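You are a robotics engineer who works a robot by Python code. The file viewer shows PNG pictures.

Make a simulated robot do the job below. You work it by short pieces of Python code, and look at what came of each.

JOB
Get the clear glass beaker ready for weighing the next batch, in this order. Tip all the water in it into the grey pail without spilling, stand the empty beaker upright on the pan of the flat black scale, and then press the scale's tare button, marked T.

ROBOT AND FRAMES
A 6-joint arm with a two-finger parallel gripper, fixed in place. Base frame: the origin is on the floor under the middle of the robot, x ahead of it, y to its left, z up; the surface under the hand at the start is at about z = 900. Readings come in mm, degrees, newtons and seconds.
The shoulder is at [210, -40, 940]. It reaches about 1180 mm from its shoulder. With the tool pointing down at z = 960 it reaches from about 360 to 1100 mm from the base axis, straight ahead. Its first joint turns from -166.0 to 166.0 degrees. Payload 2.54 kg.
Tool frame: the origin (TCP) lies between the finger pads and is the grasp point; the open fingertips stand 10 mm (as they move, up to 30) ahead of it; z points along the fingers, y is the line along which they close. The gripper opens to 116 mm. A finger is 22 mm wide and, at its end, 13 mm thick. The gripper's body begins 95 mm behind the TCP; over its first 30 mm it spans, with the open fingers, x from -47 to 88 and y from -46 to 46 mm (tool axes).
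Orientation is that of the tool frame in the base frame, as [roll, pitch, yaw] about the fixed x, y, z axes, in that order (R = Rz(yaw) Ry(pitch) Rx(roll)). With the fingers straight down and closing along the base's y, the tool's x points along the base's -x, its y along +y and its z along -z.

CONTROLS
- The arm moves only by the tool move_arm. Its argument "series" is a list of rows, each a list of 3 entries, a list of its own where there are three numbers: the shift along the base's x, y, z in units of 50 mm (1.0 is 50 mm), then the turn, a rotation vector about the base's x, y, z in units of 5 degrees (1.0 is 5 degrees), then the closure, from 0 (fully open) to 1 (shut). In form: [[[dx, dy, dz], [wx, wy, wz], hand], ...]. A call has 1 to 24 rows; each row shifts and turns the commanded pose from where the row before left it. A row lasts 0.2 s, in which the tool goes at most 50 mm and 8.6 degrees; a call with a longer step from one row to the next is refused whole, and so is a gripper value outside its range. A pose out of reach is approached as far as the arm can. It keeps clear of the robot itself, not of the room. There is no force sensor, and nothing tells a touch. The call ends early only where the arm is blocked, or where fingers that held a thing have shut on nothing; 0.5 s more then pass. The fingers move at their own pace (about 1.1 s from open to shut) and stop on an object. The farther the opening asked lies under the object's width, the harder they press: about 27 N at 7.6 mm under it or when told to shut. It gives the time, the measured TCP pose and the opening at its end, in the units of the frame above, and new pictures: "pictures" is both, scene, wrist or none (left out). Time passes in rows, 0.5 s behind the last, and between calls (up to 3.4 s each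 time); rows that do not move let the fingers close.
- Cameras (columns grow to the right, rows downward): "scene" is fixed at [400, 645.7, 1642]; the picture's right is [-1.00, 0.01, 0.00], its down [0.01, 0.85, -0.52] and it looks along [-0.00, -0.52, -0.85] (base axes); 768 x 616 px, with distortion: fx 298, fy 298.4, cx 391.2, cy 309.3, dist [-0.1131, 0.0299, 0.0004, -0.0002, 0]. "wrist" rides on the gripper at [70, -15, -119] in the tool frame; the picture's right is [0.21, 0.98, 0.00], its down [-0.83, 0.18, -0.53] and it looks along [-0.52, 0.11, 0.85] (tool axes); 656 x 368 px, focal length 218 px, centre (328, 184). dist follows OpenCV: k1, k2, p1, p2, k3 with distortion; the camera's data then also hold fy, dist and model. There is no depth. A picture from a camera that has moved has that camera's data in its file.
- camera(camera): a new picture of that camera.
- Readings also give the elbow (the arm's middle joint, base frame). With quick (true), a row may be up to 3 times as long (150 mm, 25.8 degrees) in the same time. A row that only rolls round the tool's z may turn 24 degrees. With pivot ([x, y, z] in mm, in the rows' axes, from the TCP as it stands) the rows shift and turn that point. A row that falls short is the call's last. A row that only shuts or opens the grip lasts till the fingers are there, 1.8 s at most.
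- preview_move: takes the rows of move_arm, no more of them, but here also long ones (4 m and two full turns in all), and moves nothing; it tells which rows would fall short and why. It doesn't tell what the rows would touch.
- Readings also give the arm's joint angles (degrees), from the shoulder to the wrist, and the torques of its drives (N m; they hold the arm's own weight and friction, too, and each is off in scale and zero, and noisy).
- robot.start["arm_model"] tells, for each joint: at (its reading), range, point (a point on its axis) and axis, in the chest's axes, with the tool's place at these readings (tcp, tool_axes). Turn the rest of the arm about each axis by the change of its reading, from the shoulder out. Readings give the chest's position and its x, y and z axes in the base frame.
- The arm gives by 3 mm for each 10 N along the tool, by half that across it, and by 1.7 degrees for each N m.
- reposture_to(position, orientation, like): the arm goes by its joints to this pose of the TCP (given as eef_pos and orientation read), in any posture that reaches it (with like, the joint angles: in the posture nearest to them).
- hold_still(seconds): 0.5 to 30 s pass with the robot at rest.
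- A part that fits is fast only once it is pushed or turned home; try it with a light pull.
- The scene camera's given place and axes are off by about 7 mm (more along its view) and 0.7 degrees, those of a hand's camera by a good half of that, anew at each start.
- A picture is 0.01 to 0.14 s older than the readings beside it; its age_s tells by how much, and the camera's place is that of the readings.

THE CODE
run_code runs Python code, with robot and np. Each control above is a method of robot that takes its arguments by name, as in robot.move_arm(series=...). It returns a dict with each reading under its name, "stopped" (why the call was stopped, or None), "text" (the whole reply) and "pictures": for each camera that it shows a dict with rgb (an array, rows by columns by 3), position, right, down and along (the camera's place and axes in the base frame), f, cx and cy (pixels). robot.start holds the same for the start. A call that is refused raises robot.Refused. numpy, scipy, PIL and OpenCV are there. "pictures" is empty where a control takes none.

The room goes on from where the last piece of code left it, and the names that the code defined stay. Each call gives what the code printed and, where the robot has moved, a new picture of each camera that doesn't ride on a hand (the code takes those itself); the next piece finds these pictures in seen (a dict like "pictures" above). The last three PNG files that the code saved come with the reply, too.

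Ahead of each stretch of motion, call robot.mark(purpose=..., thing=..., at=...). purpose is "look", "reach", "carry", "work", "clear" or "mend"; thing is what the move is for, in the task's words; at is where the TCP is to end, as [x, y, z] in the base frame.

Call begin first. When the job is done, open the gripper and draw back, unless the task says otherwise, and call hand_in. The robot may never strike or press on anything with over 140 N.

Request:
begin()

```text
The code runs in /workdir/runs/start0.
clock: 0.0
eef_pos: [328.8, 328.1, 1414.6]
orientation: [179.9, -0.1, -180.0]
grip_width: 116.2
joint angles: [-72.1, 0.4, 0.0, 45.7, 0.0, 90.0, 72.1]
joint torques: [-0.28, -12.56, -0.11, -12.19, -0.03, 0.02, -0.04]
elbow: [213.3, -36.0, 1385.3]
chest position: [210.9, 0.9, 939.4]
chest axes: [[1.0, 0.0, -0.0005], [0.0, 1.0, -0.0005], [0.0005, 0.0005, 1.0]]
at 0 s; pictures: scene
```

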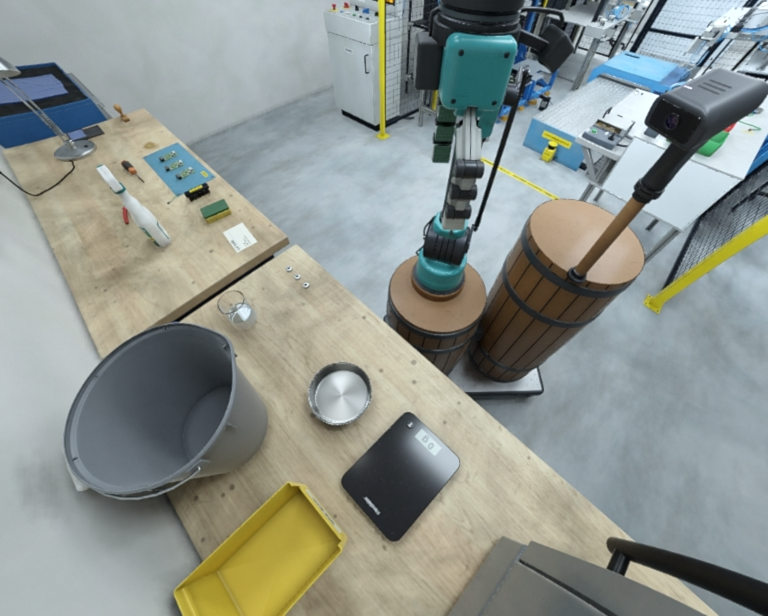

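```python
import numpy as np, cv2
from PIL import Image
s=robot.start
for k,v in s.items():
    if k!='pictures': print(k, v)
print(s['pictures'].keys())
sc=robot.camera(camera='scene'); wr=robot.camera(camera='wrist')
S0=sc['pictures']['scene']; W0=wr['pictures']['wrist']
for p in (S0,W0):
    print({k:v for k,v in p.items() if k!='rgb'})
def crop(p,box,scale,name):
    im=Image.fromarray(p['rgb']).crop(box)
    im=im.resize((int(im.width*scale),int(im.height*scale)),Image.BICUBIC); im.save(name)
crop(S0,(0,0,768,616),2,'s.png')
crop(W0,(0,0,656,368),2,'w.png')
crop(S0,(200,270,280,350),10,'b.png')
```

```text
stopped None
text clock: 0.0
eef_pos: [328.8, 328.1, 1414.6]
orientation: [179.9, -0.1, -180.0]
grip_width: 116.2
joint angles: [-72.1, 0.4, 0.0, 45.7, 0.0, 90.0, 72.1]
joint torques: [-0.28, -12.56, -0.11, -12.19, -0.03, 0.02, -0.04]
elbow: [213.3, -36.0, 1385.3]
chest position: [210.9, 0.9, 939.4]
chest axes: [[1.0, 0.0, -0.0005], [0.0, 1.0, -0.0005], [0.0005, 0.0005, 1.0]]
clock 0.0
eef_pos [328.8, 328.1, 1414.6]
orientation [179.9, -0.1, -180.0]
grip_width 116.2
joint angles [-72.1, 0.4, 0.0, 45.7, 0.0, 90.0, 72.1]
joint torques [-0.28, -12.56, -0.11, -12.19, -0.03, 0.02, -0.04]
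elbow [213.3, -36.0, 1385.3]
chest position [210.9, 0.9, 939.4]
chest axes [[1.0, 0.0, -0.0005], [0.0, 1.0, -0.0005], [0.0005, 0.0005, 1.0]]
arm_model {'at': [-72.1, 0.39, 0.0, 45.74, 0.0, 90.0, 72.1], 'range': [[-164.0, 164.0], [-52.0, 84.0], [0.0, 0.0], [28.0, 167.0], [-164.0, 164.0], [-115.0, 115.0], [-172.0, 172.0]], 'point': [[-0.4, -40.4, -159.2], [-0.5, -40.5, 0.8], [-0.3, -39.7, 134.3], [0.2, -37.8, 446.0], [87.0, 231.1, 721.7], [117.7, 326.3, 721.7], [117.8, 326.3, 656.7]], 'axis': [[0.0005, 0.0005, -1.0], [0.0, 0.0, 0.0], [0.0, 0.0, 0.0], [0.0, 0.0, 0.0], [0.3074, 0.9516, 0.0006], [-0.9516, 0.3074, -0.0004], [0.0006, 0.0005, -1.0]], 'slides': [False, False, False, False, False, False, False], 'tcp': [117.9, 326.4, 476.7], 'tool_axes': [[-1.0, 0.0001, -0.0006], [0.0001, 1.0, 0.0005], [0.0006, 0.0005, -1.0]]}
dict_keys(['scene', 'wrist'])
{'position': array([ 400. ,  645.7, 1642. ]), 'right': array([-1.   ,  0.006,  0.   ]), 'down': array([ 0.0051,  0.8549, -0.5187]), 'along': array([-0.0031, -0.5187, -0.8549]), 'f': 298.0, 'cx': 391.2, 'cy': 309.3, 'fy': 298.4, 'dist': array([-0.1131,  0.0299,  0.0004, -0.0002,  0.    ]), 'model': 'radial', 'age_s': 0.137}
{'position': array([ 259.3,  311.3, 1533.8]), 'right': array([-2.13e-01,  9.77e-01, -9.00e-04]), 'down': array([0.8262, 0.1806, 0.5335]), 'along': array([ 0.5215,  0.1129, -0.8457]), 'f': 218.4, 'cx': 328.0, 'cy': 184.0, 'age_s': 0.112}
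at 0 s; pictures: s.png, w.png, b.png
```

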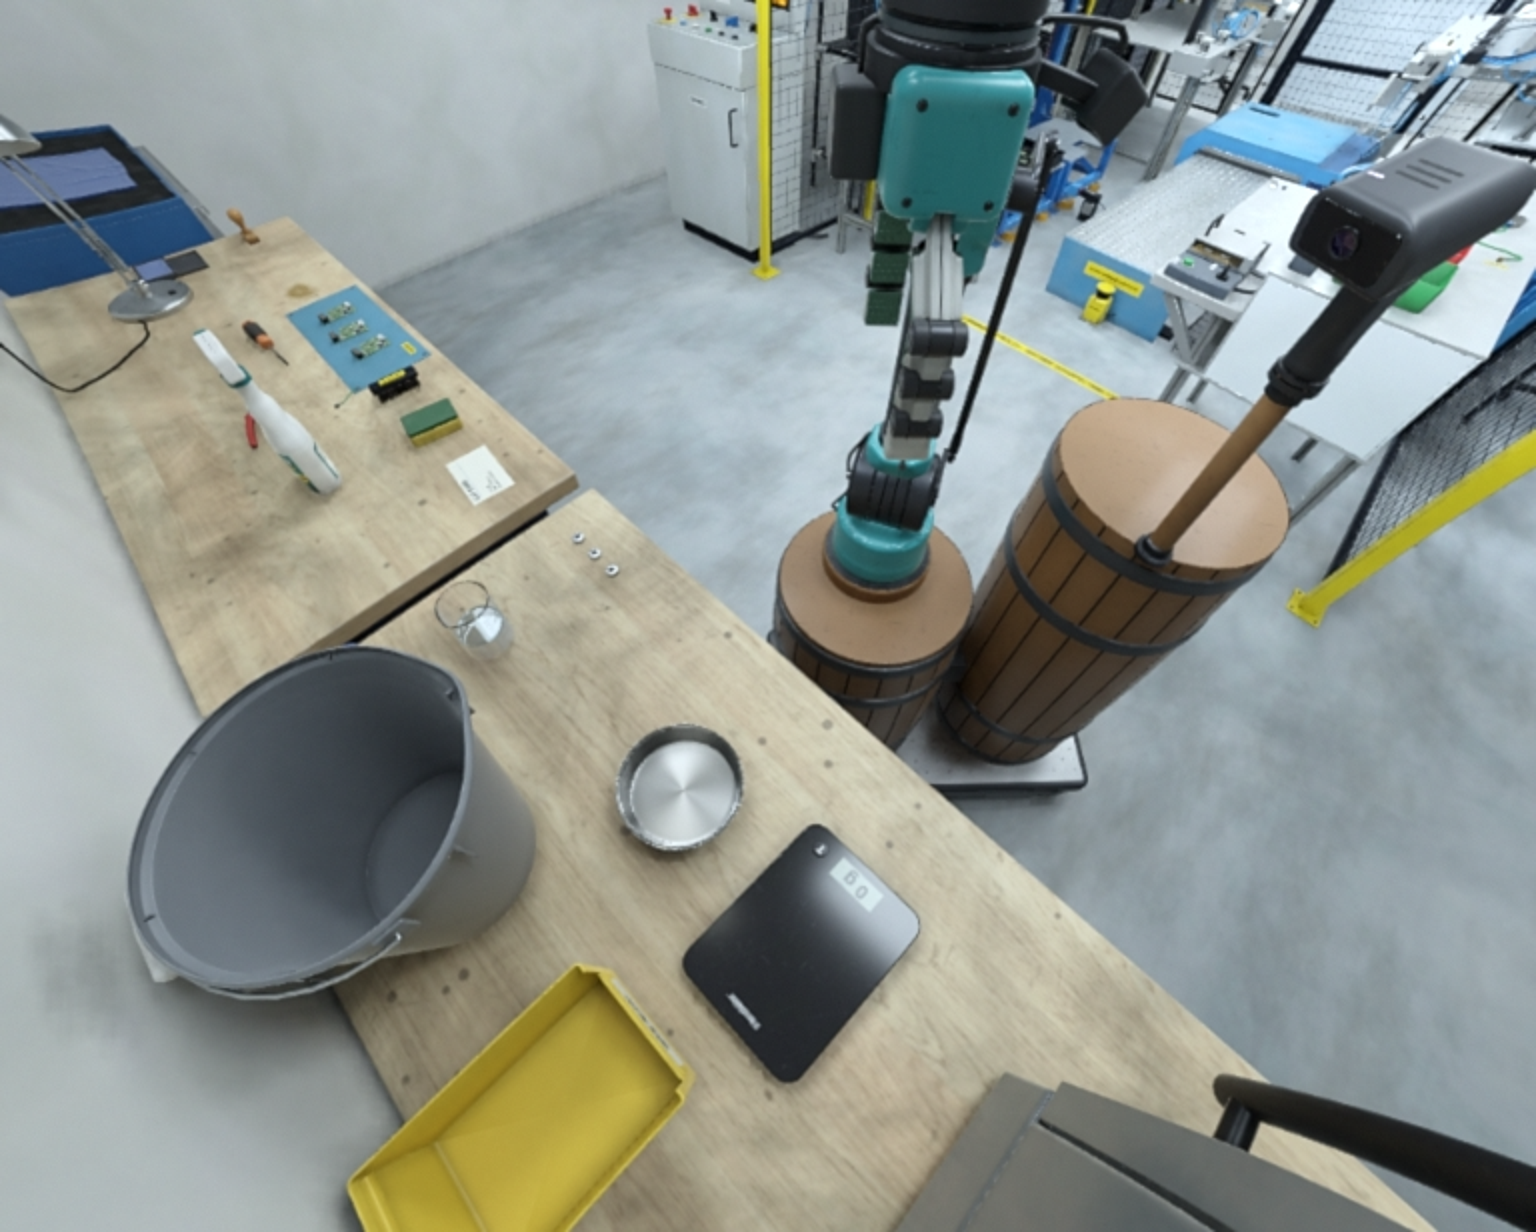

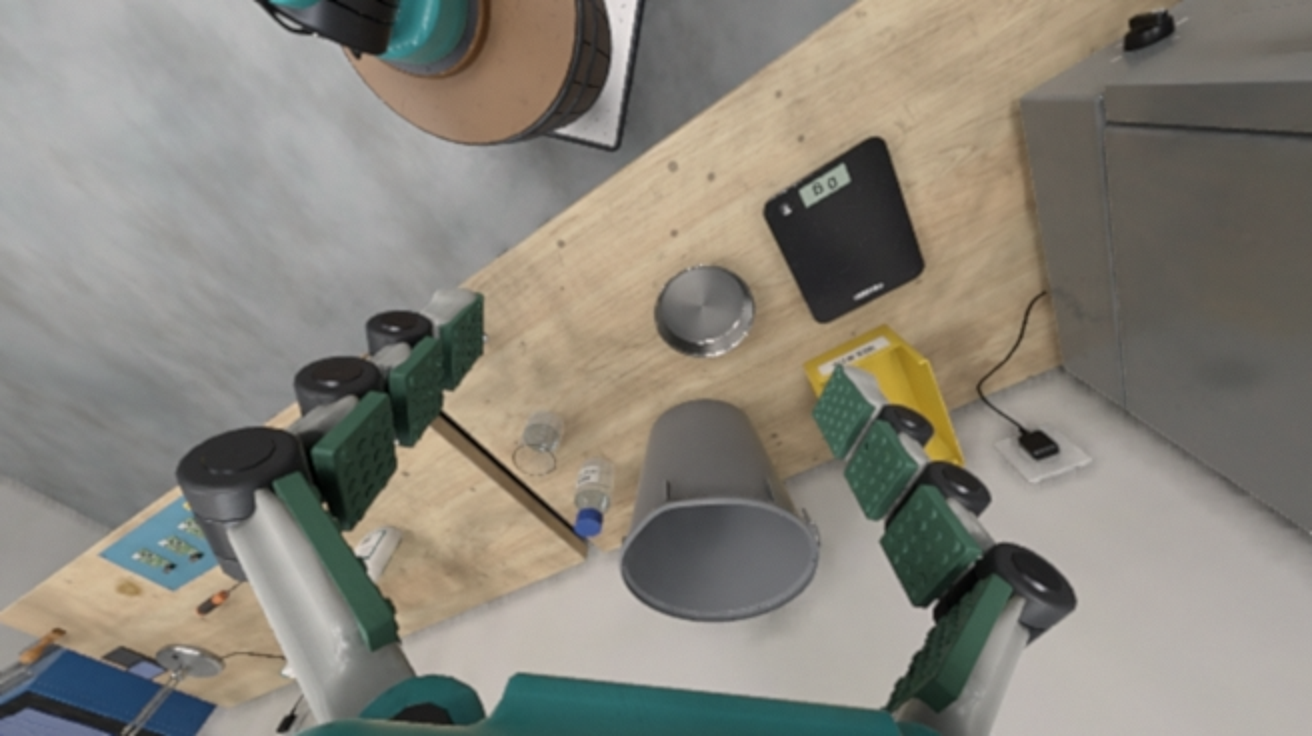

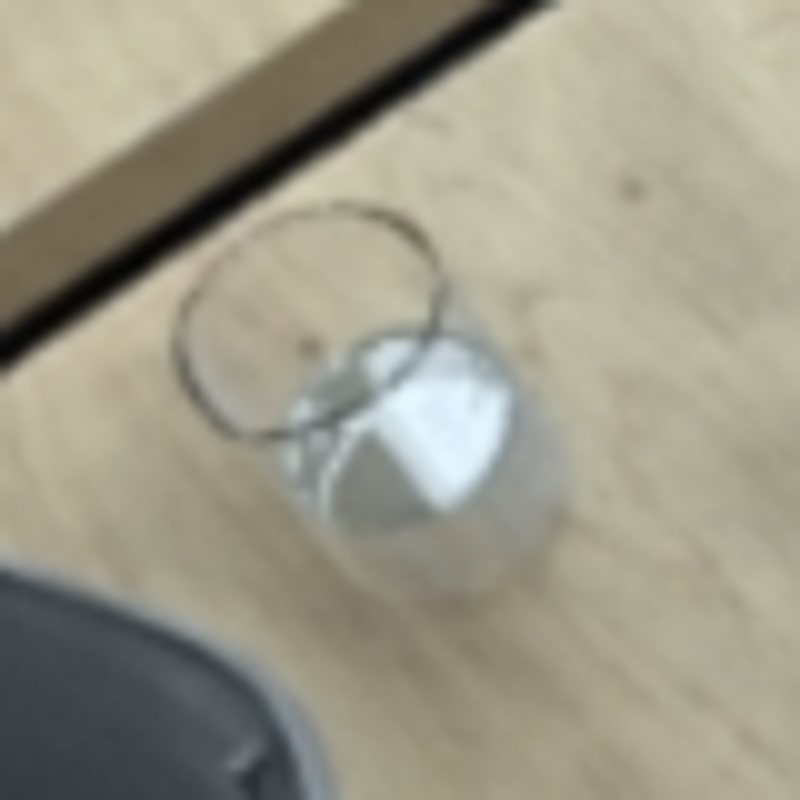

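```python
def Kd(p):
    K=np.array([[p['f'],0,p['cx']],[0,p.get('fy',p['f']),p['cy']],[0,0,1.]])
    return K,np.array(p.get('dist',np.zeros(5)),float)
def Rc(p):
    M=np.array([p['right'],p['down'],p['along']],float)
    U,_,V=np.linalg.svd(M); return U@V
def ray(p,uv):
    K,d=Kd(p)
    n=cv2.undistortPointsIter(np.array([[uv]],float),K,d,None,None,(3,100,1e-9))[0,0]
    v=Rc(p).T@np.array([n[0],n[1],1]); return np.array(p['position'],float),v/np.linalg.norm(v)
def onz(p,uv,z):
    o,v=ray(p,uv); return o+v*(z-o[2])/v[2]
def proj(p,X):
    K,d=Kd(p); X=np.atleast_2d(X).astype(float)
    Y=(X-p['position'])@Rc(p).T
    return cv2.projectPoints(Y,np.zeros(3),np.zeros(3),K,d)[0][:,0]
def tri(*obs):
    A=np.zeros((3,3));b=np.zeros(3);L=[]
    for p,uv in obs:
        o,v=ray(p,uv);M=np.eye(3)-np.outer(v,v);A+=M;b+=M@o;L.append((o,M))
    X=np.linalg.solve(A,b); return X.round(1),[round(np.linalg.norm(M@(X-o)),1) for o,M in L]
from PIL import ImageDraw
def gcrop(p,box,scale,name,pts=None,step=10,curves=None):
    im=Image.fromarray(p['rgb']).crop(box)
    im=im.resize((int(im.width*scale),int(im.height*scale)),Image.BICUBIC)
    d=ImageDraw.Draw(im)
    f=lambda u,v:((u-box[0]+.5)*scale,(v-box[1]+.5)*scale)
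    for u in range((box[0]//step+1)*step,box[2],step):
        x,_=f(u,0); d.line([(x,0),(x,8)],fill='red'); d.text((x+2,8),str(u),fill='red')
    for v in range((box[1]//step+1)*step,box[3],step):
        _,y=f(0,v); d.line([(0,y),(8,y)],fill='red'); d.text((10,y-5),str(v),fill='red')
    if pts is not None:
        for u,v in pts:
            x,y=f(u,v); d.ellipse([x-1.5,y-1.5,x+1.5,y+1.5],fill='red')
    im.save(name)
gcrop(W0,(240,190,330,280),10,'a.png')
gcrop(W0,(370,55,480,175),8,'b.png')
gcrop(S0,(330,400,470,550),7,'c.png')
```

```text
at 0 s; pictures: a.png, b.png, c.png
```

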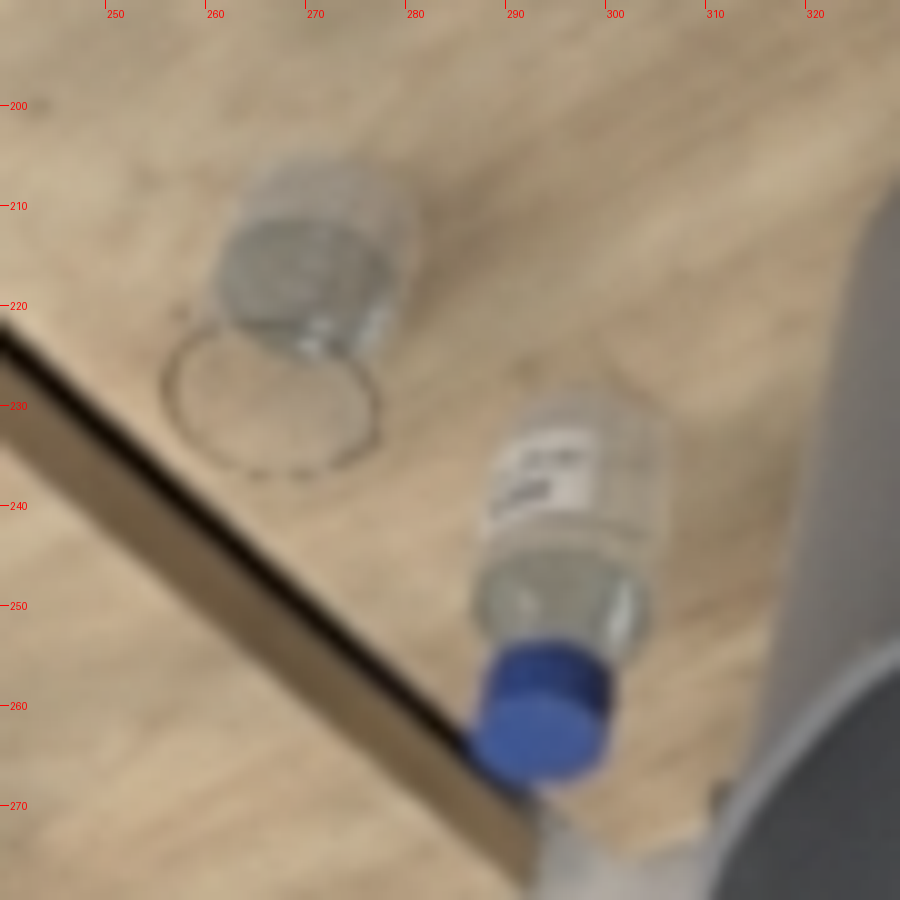

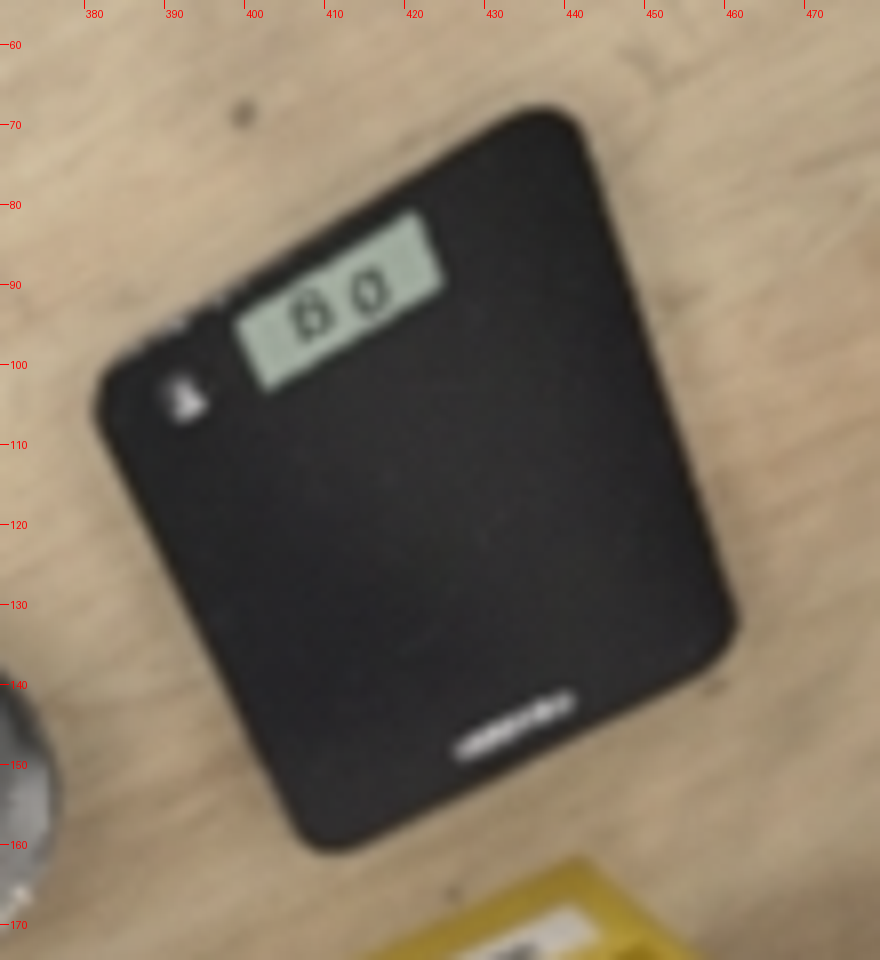

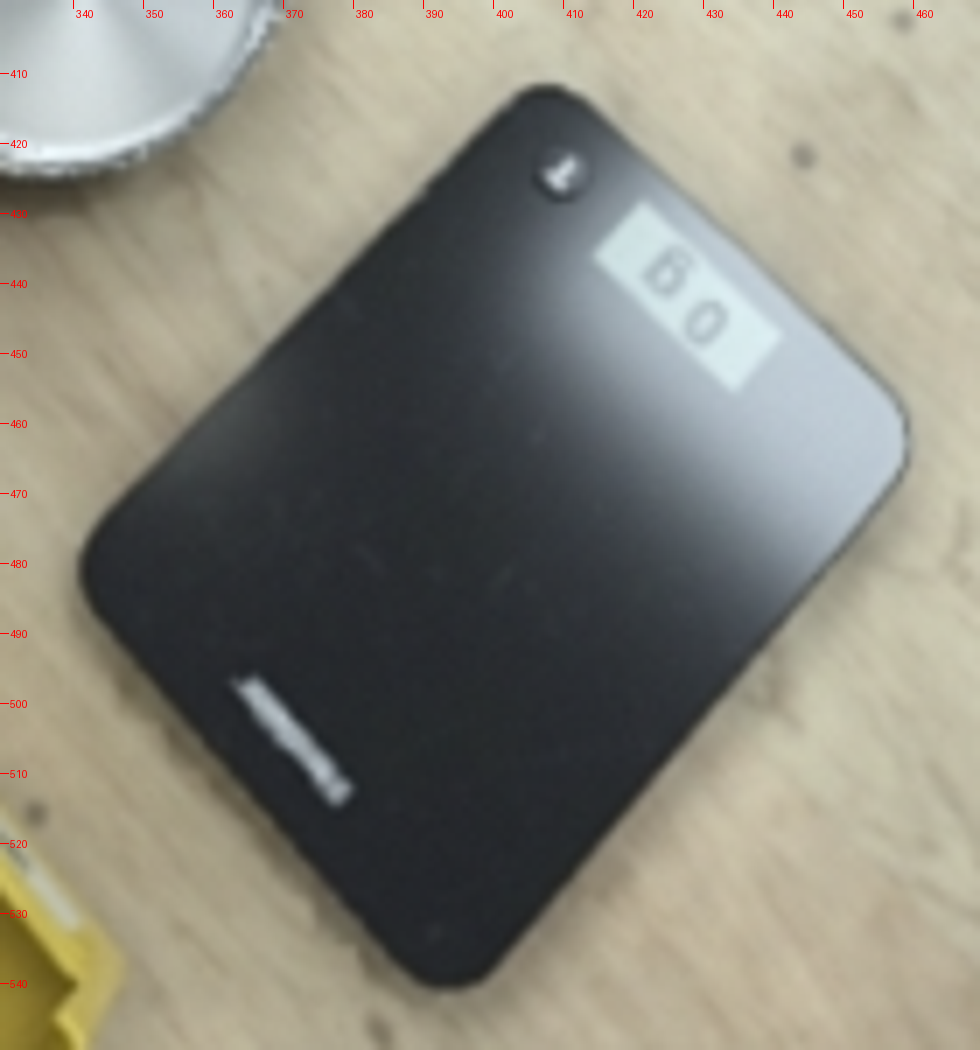

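```python
pairs={'T':((409.9,424.3),(392.4,104.3)),
'd1':((420.8,428.2),(398.6,94.5)),'d2':((441.6,447.6),(421.3,80.6)),'d3':((434.7,455.7),(425.2,90)),'d4':((414.2,436.2),(402.7,103.6)),
'k1':((444.3,421.9),(399.9,68.7)),'k2':((334.7,515.8),(425.9,166.2)),
'k3':((413,361.8),(336,82.7)),'k4':((413.7,381.7),(355.2,88)),'k5':((380.7,370.2),(336.7,116.2)),'k6':((458.5,402.5),(389,46.5)),
'logo':((371.5,505.3),(433.7,145.2)),
'rim':((230.4,301.6),(266.6,229.5)),'water':((239.5,313),(270,218))}
for k,(a,b) in pairs.items(): print(k,tri((S0,a),(W0,b)), onz(S0,a,900).round(), onz(W0,b,900).round())
gcrop(S0,(50,300,290,520),4,'a.png',step=20)
gcrop(W0,(290,190,430,320),7,'b.png')
gcrop(S0,(200,270,280,350),10,'c.png')
```

```text
T (array([354.9, 516.5, 897.3]), [np.float64(0.6), np.float64(0.6)]) [354. 517. 900.] [355. 515. 900.]
d1 (array([328. , 525.2, 891.7]), [np.float64(0.0), np.float64(0.0)]) [329. 527. 900.] [327. 522. 900.]
d2 (array([281.9, 570.5, 893.9]), [np.float64(0.4), np.float64(0.4)]) [282. 571. 900.] [282. 568. 900.]
d3 (array([300.5, 588.3, 900.4]), [np.float64(0.7), np.float64(0.7)]) [300. 589. 900.] [301. 588. 900.]
d4 (array([346.2, 543.9, 898.1]), [np.float64(1.3), np.float64(1.3)]) [345. 545. 900.] [347. 543. 900.]
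k1 (array([267.8, 508.8, 877.7]), [np.float64(0.4), np.float64(0.4)]) [271. 513. 900.] [268. 502. 900.]
k2 (array([526.3, 711.5, 870.1]), [np.float64(0.6), np.float64(0.6)]) [521. 709. 900.] [515. 693. 900.]
k3 (array([338.2, 349.9, 878.6]), [np.float64(0.8), np.float64(0.8)]) [341. 358. 900.] [335. 349. 900.]
k4 (array([339.3, 405.3, 879. ]), [np.float64(0.1), np.float64(0.1)]) [341. 412. 900.] [337. 402. 900.]
k5 (array([426. , 373.1, 878.7]), [np.float64(0.6), np.float64(0.6)]) [426. 380. 900.] [420. 371. 900.]
k6 (array([227.1, 461.9, 879.7]), [np.float64(0.0), np.float64(0.0)]) [232. 467. 900.] [228. 457. 900.]
logo (array([443.6, 688.6, 893.1]), [np.float64(0.7), np.float64(0.7)]) [443. 688. 900.] [442. 684. 900.]
rim (array([837.6, 215.1, 973.6]), [np.float64(2.7), np.float64(2.7)]) [889. 165. 900.] [910. 204. 900.]
water (array([840.7, 213.1, 909.5]), [np.float64(2.2), np.float64(2.2)]) [849. 206. 900.] [847. 213. 900.]
at 0 s; pictures: a.png, b.png, c.png
```

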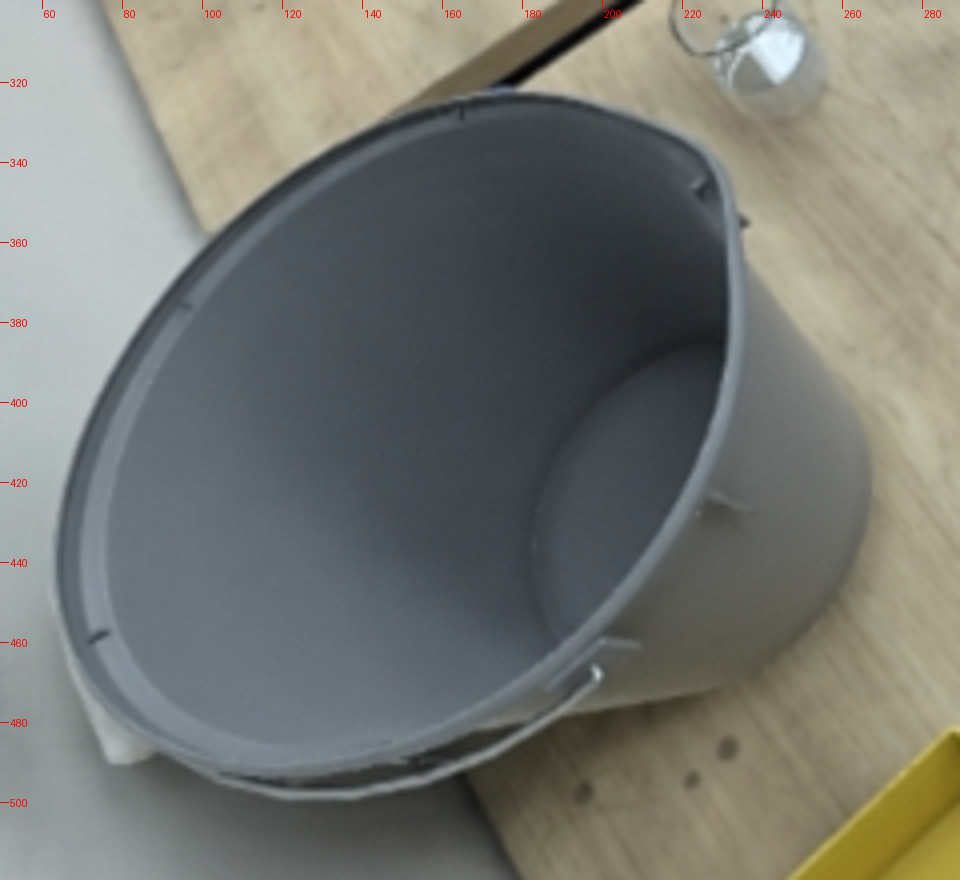

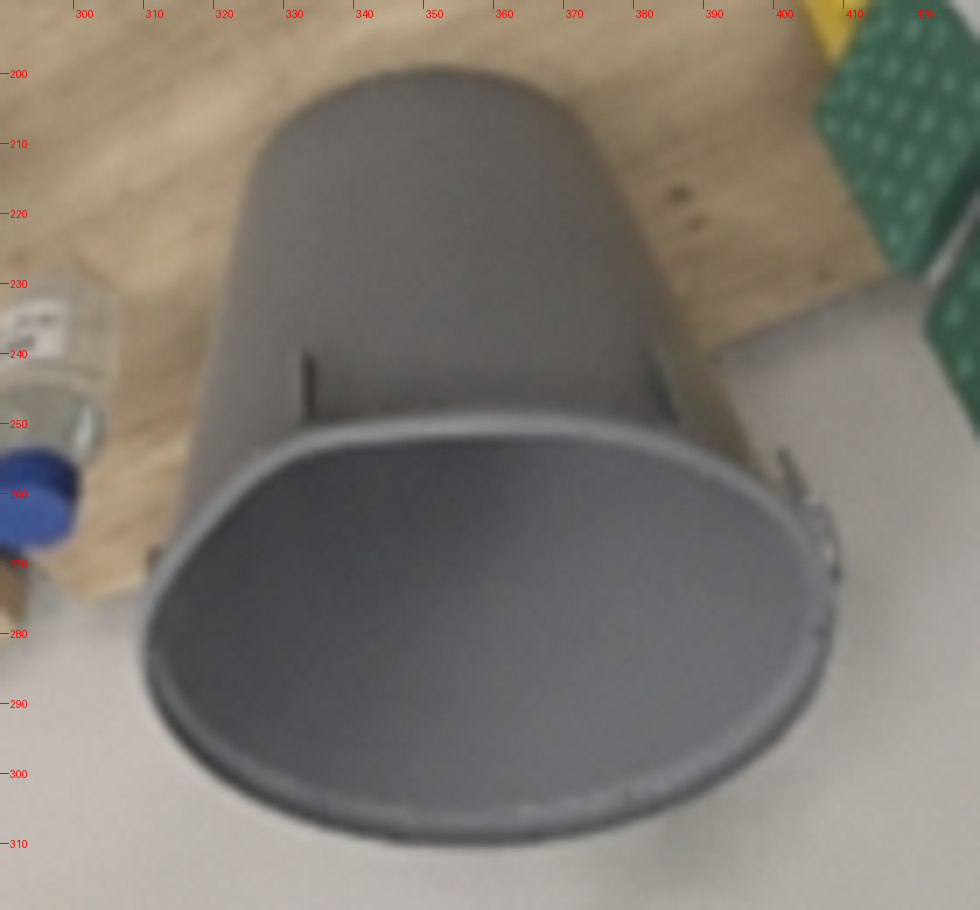

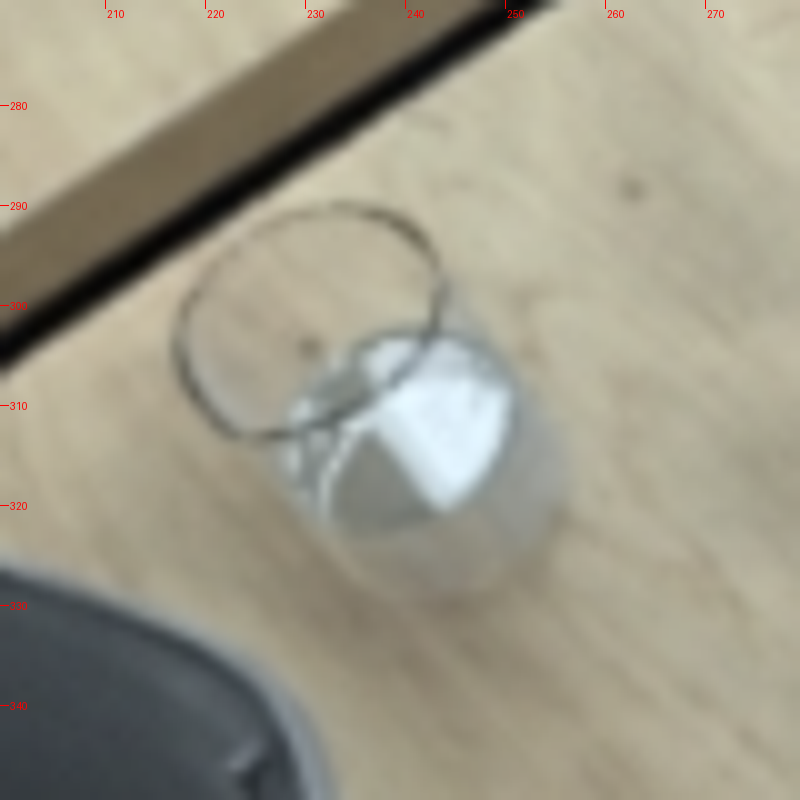

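```python
from scipy.optimize import least_squares
def c2p(box,sc,pts): return [(box[0]+x/sc-.5,box[1]+y/sc-.5) for x,y in pts]
def fitcirc(obs,x0):
    def res(x):
        r=[]
        for p,pts in obs:
            for uv in pts:
                X=onz(p,uv,x[2]); r.append(np.hypot(X[0]-x[0],X[1]-x[1])-x[3])
        return r
    o=least_squares(res,x0,loss='soft_l1'); return o.x.round(1),np.round(o.fun,1)
ps=c2p((50,300),4,[(58,550),(75,450),(130,340),(210,238),(300,165),(400,112),(500,95),(580,103),(722,400),(690,490),(640,570),(560,655),(450,725),(300,770),(180,755),(100,690)])
pw=c2p((290,190),7,[(148,650),(175,730),(260,800),(400,838),(550,838),(700,795),(800,710),(828,610),(790,520),(700,455),(600,428),(170,565)])
print('pail',fitcirc([(S0,ps),(W0,pw)],[800,500,1150,140]))
bs=c2p((200,270),10,[(178,350),(195,290),(250,232),(330,206),(400,220),(438,280),(432,330),(380,393),(320,425)])
bw=c2p((240,190),10,[(168,390),(185,345),(240,323),(330,345),(372,390),(340,465),(260,473),(195,440)])
print('beaker',fitcirc([(S0,bs),(W0,bw)],[837,215,973,35]))
print('spout',onz(S0,(222.3,312.8),973),onz(W0,(277,233),973))
print('bottle cap',tri((S0,(175,326)),(W0,(293.5,263))), 'base', onz(W0,(298,234.5),878))
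print('beaker base',onz(S0,(245,319),878),onz(W0,(272.5,211.5),878))
for n,uv in {'tcorner':(296,244),'tedge':(450,383),'tedge2':(632,539),'back':(168,497),'back2':(202,560),'t2corner':(289,237),'pan':(341,396),'spray':(164,243),'nut':(297,277),'y1':(292,484),'y2':(345,540),'oven':(502,538)}.items(): print(n,onz(S0,uv,878).round())
for n,uv in {'backc':(301,276),'back':(530,184),'oven':(510,50),'t2':(293,271)}.items(): print(n,onz(W0,uv,878).round())
# ortho map
def ortho(p,z,x0=-100,x1=1400,y0=-500,y1=1000,s=1.5):
    xs=np.arange(x1,x0,-s); ys=np.arange(y1,y0,-s)
    X,Y=np.meshgrid(xs,ys,indexing='ij'); P=np.stack([X,Y,np.full_like(X,z)],-1).reshape(-1,3)
    uv=proj(p,P).reshape(X.shape+(2,)).astype(np.float32)
    im=Image.fromarray(cv2.remap(p['rgb'],uv[...,0],uv[...,1],cv2.INTER_CUBIC)); d=ImageDraw.Draw(im)
    for x in range(x0,x1,100): d.text((2,(x1-x)/s),str(x),fill='red')
    for y in range(y0,y1,100): d.text(((y1-y)/s,2),str(y),fill='red')
    for x in range(x0,x1,100):
        for y in range(y0,y1,100): d.ellipse([(y1-y)/s-1,(x1-x)/s-1,(y1-y)/s+1,(x1-x)/s+1],fill='red')
    return im
ortho(S0,878).save('a.png'); ortho(W0,878).save('b.png')
```

```text
pail (array([ 821.5,  522.2, 1145.9,  147.5]), array([  0.5,   2.6,   2.7,   4. ,   3.4,   4. ,   0.5,  -0.3,  -0.1,
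         0.2,  -0.2,  -0.5,  -1.4,  -0.2,   0.1,  -1.2,  -9.7, -10. ,
        -8.4,  -7.8,  -3. ,   1.8,   0.1,  -1. ,   0.9,   2.8,   1.7,
        -5.6]))
beaker (array([839.9, 212.3, 973.8,  37. ]), array([ 0.4,  1.6,  2.8,  1.5,  0.2, -1. , -0.5, -1.2, -1. , -5.8, -0.3,
        3.7,  5.7,  5.5, -0.2, -6.2, -8.8]))
spout [853.95036992 247.98653463 973.        ] [843.87593999 253.56202454 973.        ]
bottle cap (array([ 916.5,  327.3, 1037.6]), [np.float64(5.3), np.float64(5.3)]) base [932.84619816 329.87630902 878.        ]
beaker base [838.89079545 213.62934739 878.        ] [831.95208355 216.39278103 878.        ]
tcorner [731. -89. 878.]
tedge [244. 410. 878.]
tedge2 [-129.  775.  878.]
back [918. 688. 878.]
back2 [803. 801. 878.]
t2corner [ 763. -124.  878.]
pan [528. 442. 878.]
spray [1248. -114.  878.]
nut [703.  58. 878.]
y1 [628. 649. 878.]
y2 [499. 757. 878.]
oven [162. 759. 878.]
backc [1206.  383.  878.]
back [ 511. 1099.  878.]
oven [168. 767. 878.]
t2 [1176.  341.  878.]
at 0 s; pictures: a.png, b.png
```

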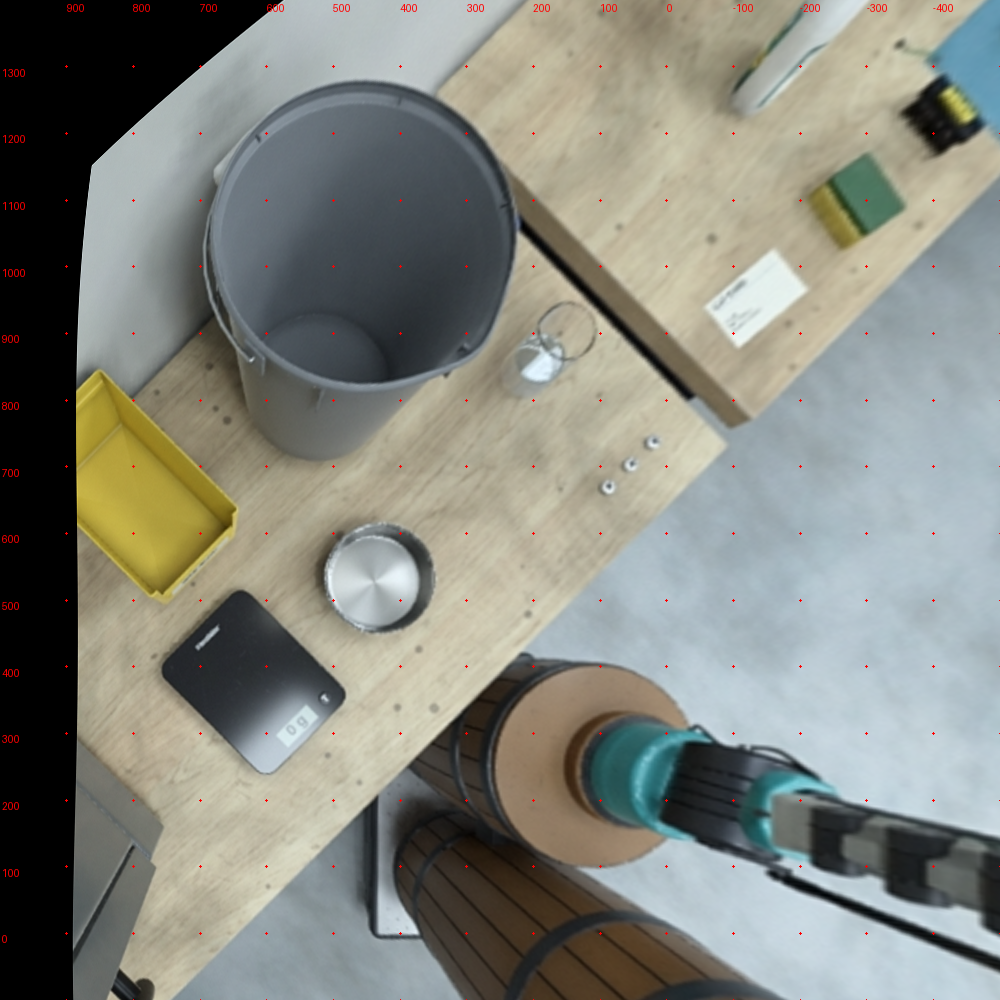

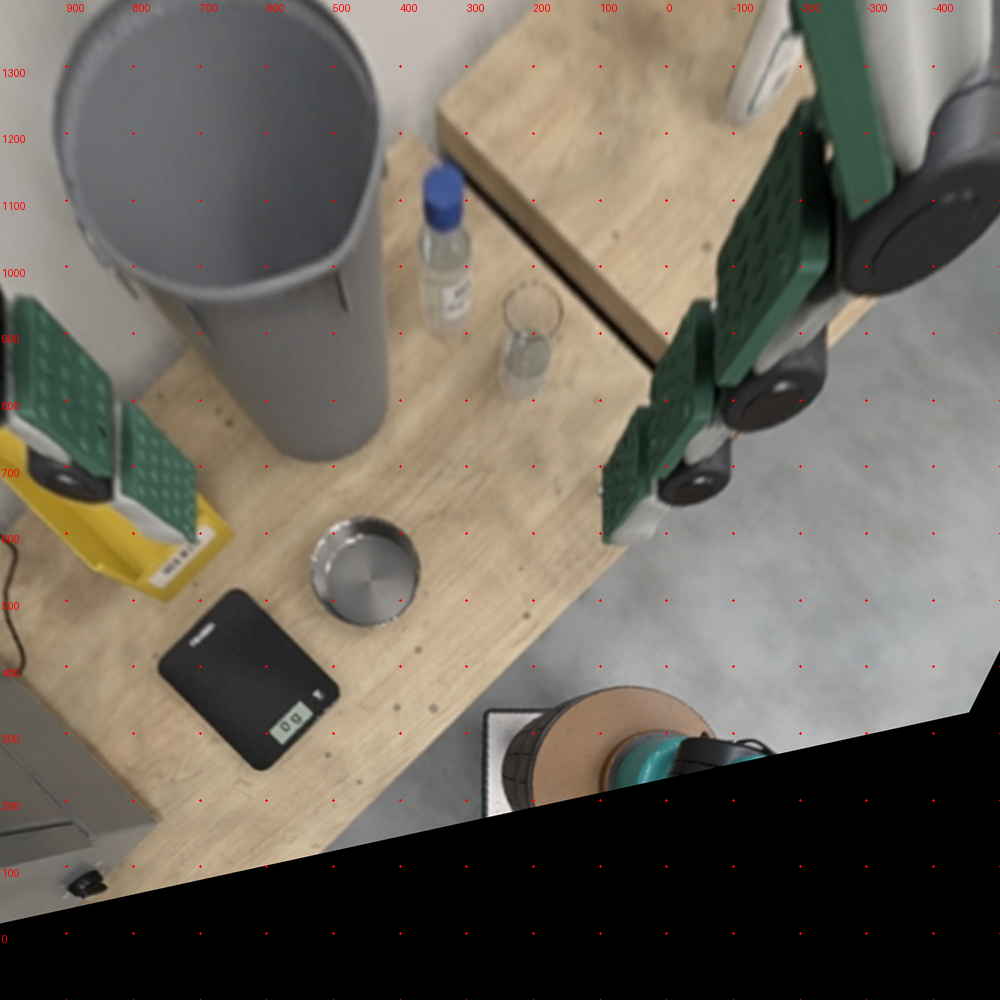

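```python
from scipy.spatial.transform import Rotation as Rot
Z=np.array([0,0,1.])
def A(az): return np.array([np.cos(np.radians(az)),np.sin(np.radians(az)),0])
def RR(az,p):
    a=A(az);p=np.radians(p)
    z=np.cos(p)*a-np.sin(p)*Z; x=np.sin(p)*a+np.cos(p)*Z
    return np.stack([x,np.cross(z,x),z],1)
def pose(r): return np.array(r['eef_pos'],float),Rot.from_euler('xyz',r['orientation'],degrees=True).as_matrix()
def ik(P,R):
    W=P-245*R[:,2]; d=W-np.array([210.4,-39.6,940.2]); az=np.degrees(np.arctan2(d[1],d[0]))
    r=np.hypot(d[0],d[1])-100;h=d[2];D=np.hypot(r,h)
    q2=np.arctan2(r,h)-np.arccos(np.clip((445**2+D*D-395**2)/(2*445*D),-1,1))
    q4=np.arctan2(r-445*np.sin(q2),h-445*np.cos(q2))
    B=Rot.from_euler('z',az,degrees=True).as_matrix()
    M=B.T@R@np.array([[0,0,1],[0,1,0],[-1,0,0.]]).T
    e=Rot.from_matrix(M).as_euler('XYX',degrees=True)
    return np.round([-az,np.degrees(q2),np.degrees(q4),*e,D],0),W.round()
def rows(P0,R0,poses):
    out=[]
    for P,R,g in poses:
        out.append([((P-P0)/50).tolist(),(Rot.from_matrix(R@R0.T).as_rotvec(degrees=True)/5).tolist(),float(g)]);P0,R0=P,R
    return out
def stat(rw): print(len(rw),'rows; max step',max(np.linalg.norm(r[0])*50 for r in rw).round(1),'max turn',max(np.linalg.norm(r[1])*5 for r in rw).round(2))
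def ss(t): t=np.clip(t,0,1); return t*t*(3-2*t)
def trap(t,k=.25):
    t=float(np.clip(t,0,1)); v=1/(1-k)
    f=lambda u: v*(u/2-k/(2*np.pi)*np.sin(np.pi*u/k))
    return f(t) if t<k else (1-f(1-t) if t>1-k else v*(t-k/2))
def bez(C,s):
    C=[np.array(c,float) for c in C]
    while len(C)>1: C=[a*(1-s)+b*s for a,b in zip(C,C[1:])]
    return C[0]
def show(r): print({k:r[k] for k in ('stopped','clock','eef_pos','orientation','grip_width','joint angles','joint torques')})
last=robot.start
P0,R0=pose(last); print(ik(P0,R0))
print('t2',tri((S0,(289,237)),(W0,(200,185))))
AZ,AL=77,24
G=np.array([839,213,930.]); Rg=RR(AZ,AL)
Pre=G-105*Rg[:,2]+np.array([0,0,15])
N=24;ps=[]
for i in range(1,N+1):
    s_=trap(i/N)
    ps.append((bez([P0,[560,230,1350],Pre-60*Rg[:,2]+[-20,0,110],Pre],s_),RR(180+(AZ-180)*s_,90+(AL-90)*s_),0))
for P,R,g in ps[::3]+[ps[-1]]: print(P.round(),*ik(P,R))
print(ik(G,Rg))
rw=rows(P0,R0,ps);stat(rw)
print(robot.preview_move(series=rw)['text'])
for az in (110,120,130):
  for p in (24,60,90,120,144): print(az,p,*ik(np.array([820,490,1190.]),RR(az,p)))
for az in (90,110,130): print(az,*ik(np.array([385,632,948.]),RR(az,24)))
```

```text
(array([-72.,   0.,  46.,   0.,  90.,  72., 774.]), array([ 329.,  328., 1660.]))
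t2 (array([696.9,   3. , 988.3]), [np.float64(14.7), np.float64(14.7)])
[ 330.  328. 1414.] [-72.   0.  46.   0.  90.  72. 774.] [ 330.  328. 1659.]
[ 374.  308. 1400.] [-62.  -1.  49.   4.  92.  69. 762.] [ 392.  306. 1644.]
[ 480.  256. 1350.] [-40.  -2.  59.  13.  97.  63. 724.] [ 537.  232. 1587.]
[ 585.  200. 1280.] [-21.   1.  73.  23. 102.  63. 681.] [ 666.  132. 1501.]
[ 676.  152. 1200.] [ -7.   7.  88.  34. 105.  69. 640.] [ 756.   29. 1396.]
[ 750.  119. 1116.] [  2.  14. 103.  46. 103.  78. 595.] [ 799.  -55. 1281.]
[ 799.  109. 1036.] [  6.  19. 120.  59.  94.  88. 536.] [ 794. -100. 1164.]
[816. 118. 992.] [  6.  22. 131.  65.  85.  92. 488.] [ 770. -100. 1094.]
[817. 120. 988.] [  6.  22. 132.  66.  84.  93. 483.] [ 767.  -99. 1087.]
(array([ -3.,  30., 139.,  65.,  75.,  97., 488.]), array([ 789.,   -5., 1030.]))
24 rows; max step 46.1 max turn 6.8
every row is in reach
110 24 [-25.  36.  91.  66.  85.  92. 744.] [ 897.  280. 1290.]
110 60 [-32.  42.  70.  29.  84. 101. 816.] [ 862.  375. 1402.]
110 90 [-41.  55.  55.   0.  90. 111. 863.] [ 820.  490. 1435.]
110 120 [-49.  59.  59. -27. 104. 115. 889.] [ 778.  605. 1402.]
110 144 [-53.  64.  64. -49. 116. 111. 890.] [ 752.  676. 1334.]
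120 24 [-25.  43.  87.  66.  95.  88. 779.] [ 932.  296. 1290.]
120 60 [-32.  49.  64.  30.  89.  92. 833.] [ 881.  384. 1402.]
120 90 [-41.  55.  55.   0.  90. 101. 863.] [ 820.  490. 1435.]
120 120 [-49.  58.  58. -29.  99. 107. 872.] [ 759.  596. 1402.]
120 144 [-54.  63.  63. -52. 109. 105. 863.] [ 721.  662. 1334.]
130 24 [-25.  51.  80.  65. 103.  84. 813.] [ 964.  319. 1290.]
130 60 [-32.  57.  57.  30.  94.  83. 851.] [ 899.  396. 1402.]
130 90 [-41.  55.  55.   0.  90.  91. 863.] [ 820.  490. 1435.]
130 120 [-50.  57.  57. -30.  95.  98. 854.] [ 741.  584. 1402.]
130 144 [-55.  55.  69. -53. 102.  99. 834.] [ 693.  642. 1334.]
90 [-69.  19. 143.  39.  32. 136. 395.] [ 385.  408. 1048.]
110 [-61.  23. 140.  59.  53. 110. 439.] [ 462.  422. 1048.]
130 [-58.  29. 135.  65.  74.  97. 505.] [ 529.  461. 1048.]
at 0 s; pictures: scene
```

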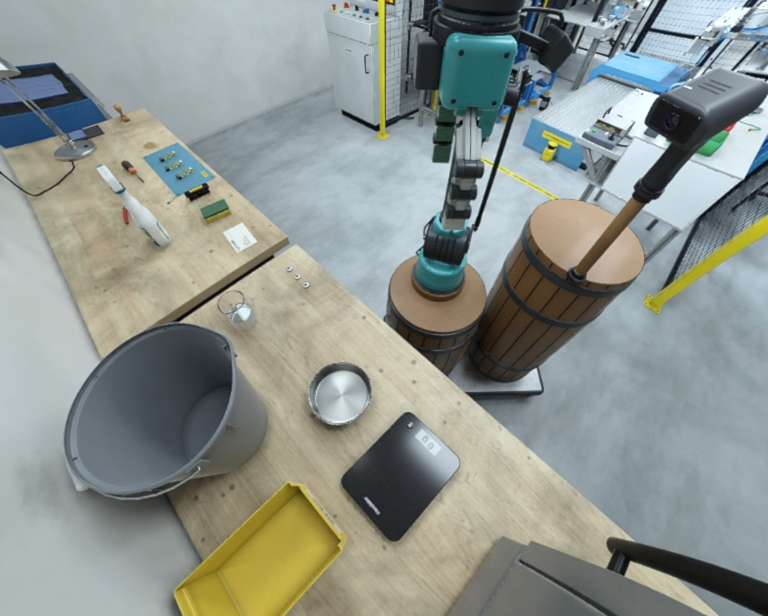

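```python
AZ,AL=46,25
Rg=RR(AZ,AL); print('grasp',*ik(G,Rg))
print('lift',*ik(np.array([830,240,1240.]),RR(65,AL)))
SP=77
def pourpose(lip,saz,th,beta,lipoff):
    R=RR(saz-beta,AL); T=Rot.from_rotvec(np.cross(Z,A(saz))*th,degrees=True).as_matrix()
    return lip-T@(lipoff[0]*A(saz)+lipoff[1]*Z),T@R
for saz in (115,125,135):
  for th in (0,30,60,90,120):
    P,R=pourpose(np.array([820,510,1160.+max(0,90-th)*1.3]),saz,th,SP-AZ,(42,43)); print(saz,th,P.round(),*ik(P,R))
for az in (95,105): print(az,*ik(np.array([385,632,948.]),RR(az,AL)))
Pre=G-105*Rg[:,2]+np.array([0,0,15])
N=24;ps=[]
for i in range(1,N+1):
    s_=trap(i/N,.2)
    ps.append((bez([P0,[520,240,1340],Pre-60*Rg[:,2]+[0,0,90],Pre],s_),RR(180+(AZ-180)*s_,90+(AL-90)*s_),0))
for P,R,g in ps[::3]+[ps[-1]]: print(P.round(),*ik(P,R))
rw=rows(P0,R0,ps);stat(rw)
print(robot.preview_move(series=rw)['text'])
```

```text
grasp [-11.  21. 145.  51.  42. 121. 395.] [ 685.   53. 1034.]
lift [ -8.   5.  96.  61.  60. 106. 591.] [ 736.   39. 1344.]
115 0 [ 838.  472. 1234.] [-26.  23.  92.  61.  62. 105. 695.] [ 815.  251. 1338.]
115 30 [ 844.  458. 1222.] [-31.  24.  81.  29.  59. 110. 740.] [ 789.  307. 1407.]
115 60 [ 845.  457. 1214.] [-40.  28.  76.  -6.  63. 121. 770.] [ 743.  404. 1430.]
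115 90 [ 838.  471. 1202.] [-49.  34.  78. -37.  75. 126. 779.] [ 691.  517. 1392.]
115 120 [ 827.  495. 1218.] [-56.  41.  82. -63.  90. 120. 789.] [ 645.  614. 1331.]
125 0 [ 844.  476. 1234.] [-24.  29.  89.  64.  72.  99. 730.] [ 860.  254. 1338.]
125 30 [ 853.  463. 1222.] [-29.  29.  79.  34.  65.  99. 763.] [ 824.  304. 1407.]
125 60 [ 853.  462. 1214.] [-38.  30.  75.  -0.  62. 108. 776.] [ 763.  392. 1430.]
125 90 [ 845.  475. 1202.] [-48.  31.  80. -34.  69. 116. 766.] [ 692.  494. 1392.]
125 120 [ 829.  497. 1218.] [-56.  35.  86. -62.  81. 115. 759.] [ 630.  583. 1331.]
135 0 [ 850.  480. 1234.] [-24.  36.  84.  65.  81.  94. 768.] [ 903.  265. 1338.]
135 30 [ 861.  469. 1222.] [-28.  35.  75.  37.  72.  89. 789.] [ 860.  308. 1407.]
135 60 [ 861.  469. 1214.] [-36.  32.  74.   6.  63.  95. 785.] [ 784.  384. 1430.]
135 90 [ 850.  480. 1202.] [-46.  29.  81. -29.  63. 106. 756.] [ 696.  472. 1392.]
135 120 [ 831.  499. 1218.] [-55.  30.  89. -61.  71. 110. 730.] [ 620.  548. 1331.]
95 [-67.  19. 142.  45.  37. 128. 406.] [ 404.  411. 1052.]
105 [-63.  21. 140.  55.  48. 115. 427.] [ 442.  418. 1052.]
[ 330.  328. 1414.] [-72.   0.  46.   0.  90.  72. 774.] [ 330.  328. 1659.]
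[ 378.  305. 1392.] [-61.  -2.  50.   5.  92.  72. 754.] [ 400.  300. 1636.]
[ 468.  260. 1337.] [-40.  -5.  61.  15.  95.  73. 705.] [ 523.  225. 1573.]
[ 555.  215. 1268.] [-23.  -5.  75.  25.  96.  77. 646.] [ 619.  130. 1489.]
[ 633.  177. 1191.] [-10.  -3.  89.  36.  94.  85. 582.] [ 673.   39. 1390.]
[ 700.  149. 1114.] [ -2.  -1. 105.  46.  85.  95. 508.] [ 684.  -27. 1284.]
[ 748.  138. 1042.] [  1.   2. 122.  54.  69. 105. 423.] [ 660.  -46. 1178.]
[771. 143. 994.] [ -3.   5. 136.  56.  51. 113. 352.] [ 623.  -20. 1101.]
[773. 145. 989.] [ -3.   5. 137.  55.  48. 115. 345.] [ 619.  -15. 1093.]
24 rows; max step 40.0 max turn 7.76
every row is in reach
at 0 s; pictures: scene
```

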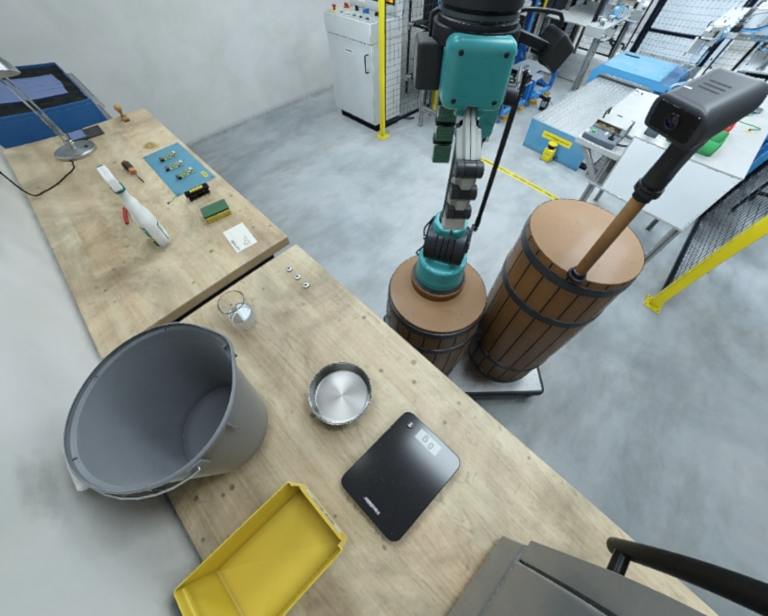

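```python
chain=[ps[7],ps[15],ps[-1],(G,Rg,0),(np.array([830,240,1240.]),RR(65,AL),0)]
for th in (0,30,60,90,120,60,0):
    chain.append((*pourpose(np.array([820,510,1160.+max(0,90-th)*1.3]),125,th,SP-AZ,(42,43)),0))
chain+= [(np.array([500,580,1200.]),RR(100,AL),0),(np.array([385,632,945.]),RR(100,AL),0),(np.array([400,540,1020.]),RR(100,AL+10),0),(np.array([355,516,920.]),RR(100,90),0)]
pv=robot.preview_move(series=rows(P0,R0,chain))['text'];print(pv)
if 'every row is in reach' in pv:
    robot.mark(purpose='reach',thing='clear glass beaker',at=G.tolist())
    last=robot.move_arm(series=rw,pictures='both');show(last)
    W1=last['pictures']['wrist'];S1=last['pictures']['scene']
    gcrop(W1,(0,0,656,368),2,'a.png',step=50)
```

```text
every row is in reach
{'stopped': None, 'clock': 6.0, 'eef_pos': [770.2, 145.2, 990.8], 'orientation': [-179.5, -64.9, 45.6], 'grip_width': 116.2, 'joint angles': [-3.5, 4.7, 0.0, 136.8, 55.3, 48.1, 115.0], 'joint torques': [-0.12, -15.59, -0.23, -13.11, 1.23, -0.54, -0.06]}
at 6 s; pictures: scene, a.png
```

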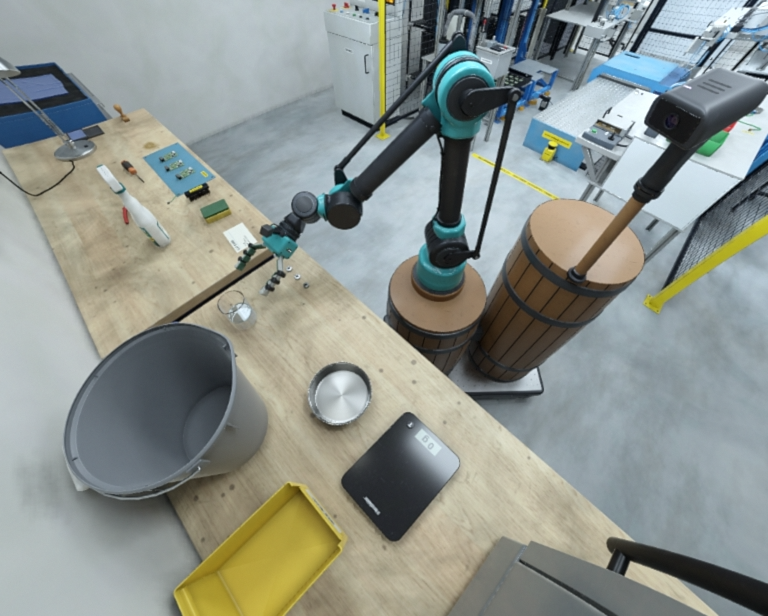

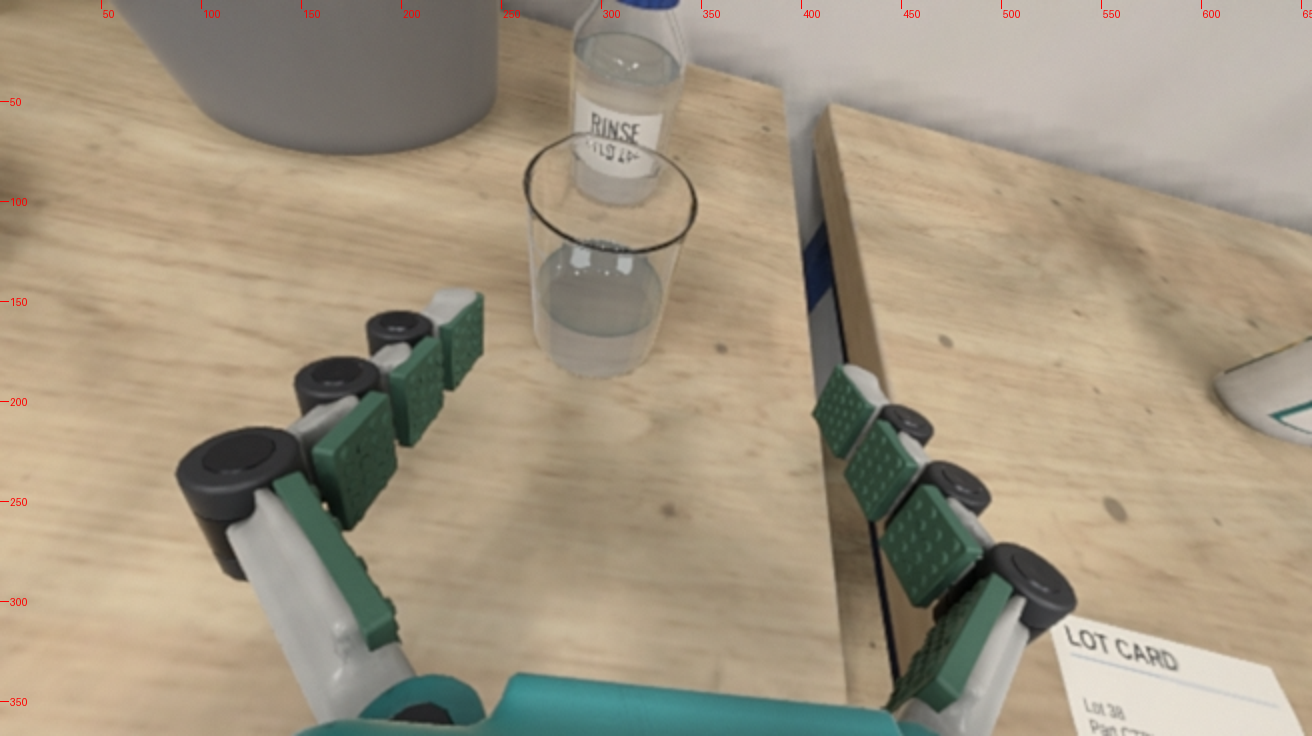

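```python
ims=[robot.camera(camera='wrist') for _ in range(1)]
W1=ims[0]['pictures']['wrist'];print(ims[0]['text'])
gcrop(W1,(245,55,375,200),7,'a.png')
gcrop(S1,(200,210,330,345),7,'b.png',pts=proj(S1,[pose(last)[0]+pose(last)[1]@np.array([x,y,10]) for x in (-11,11) for y in (-58,58)]))
```

```text
taken
at 6 s; pictures: a.png, b.png
```

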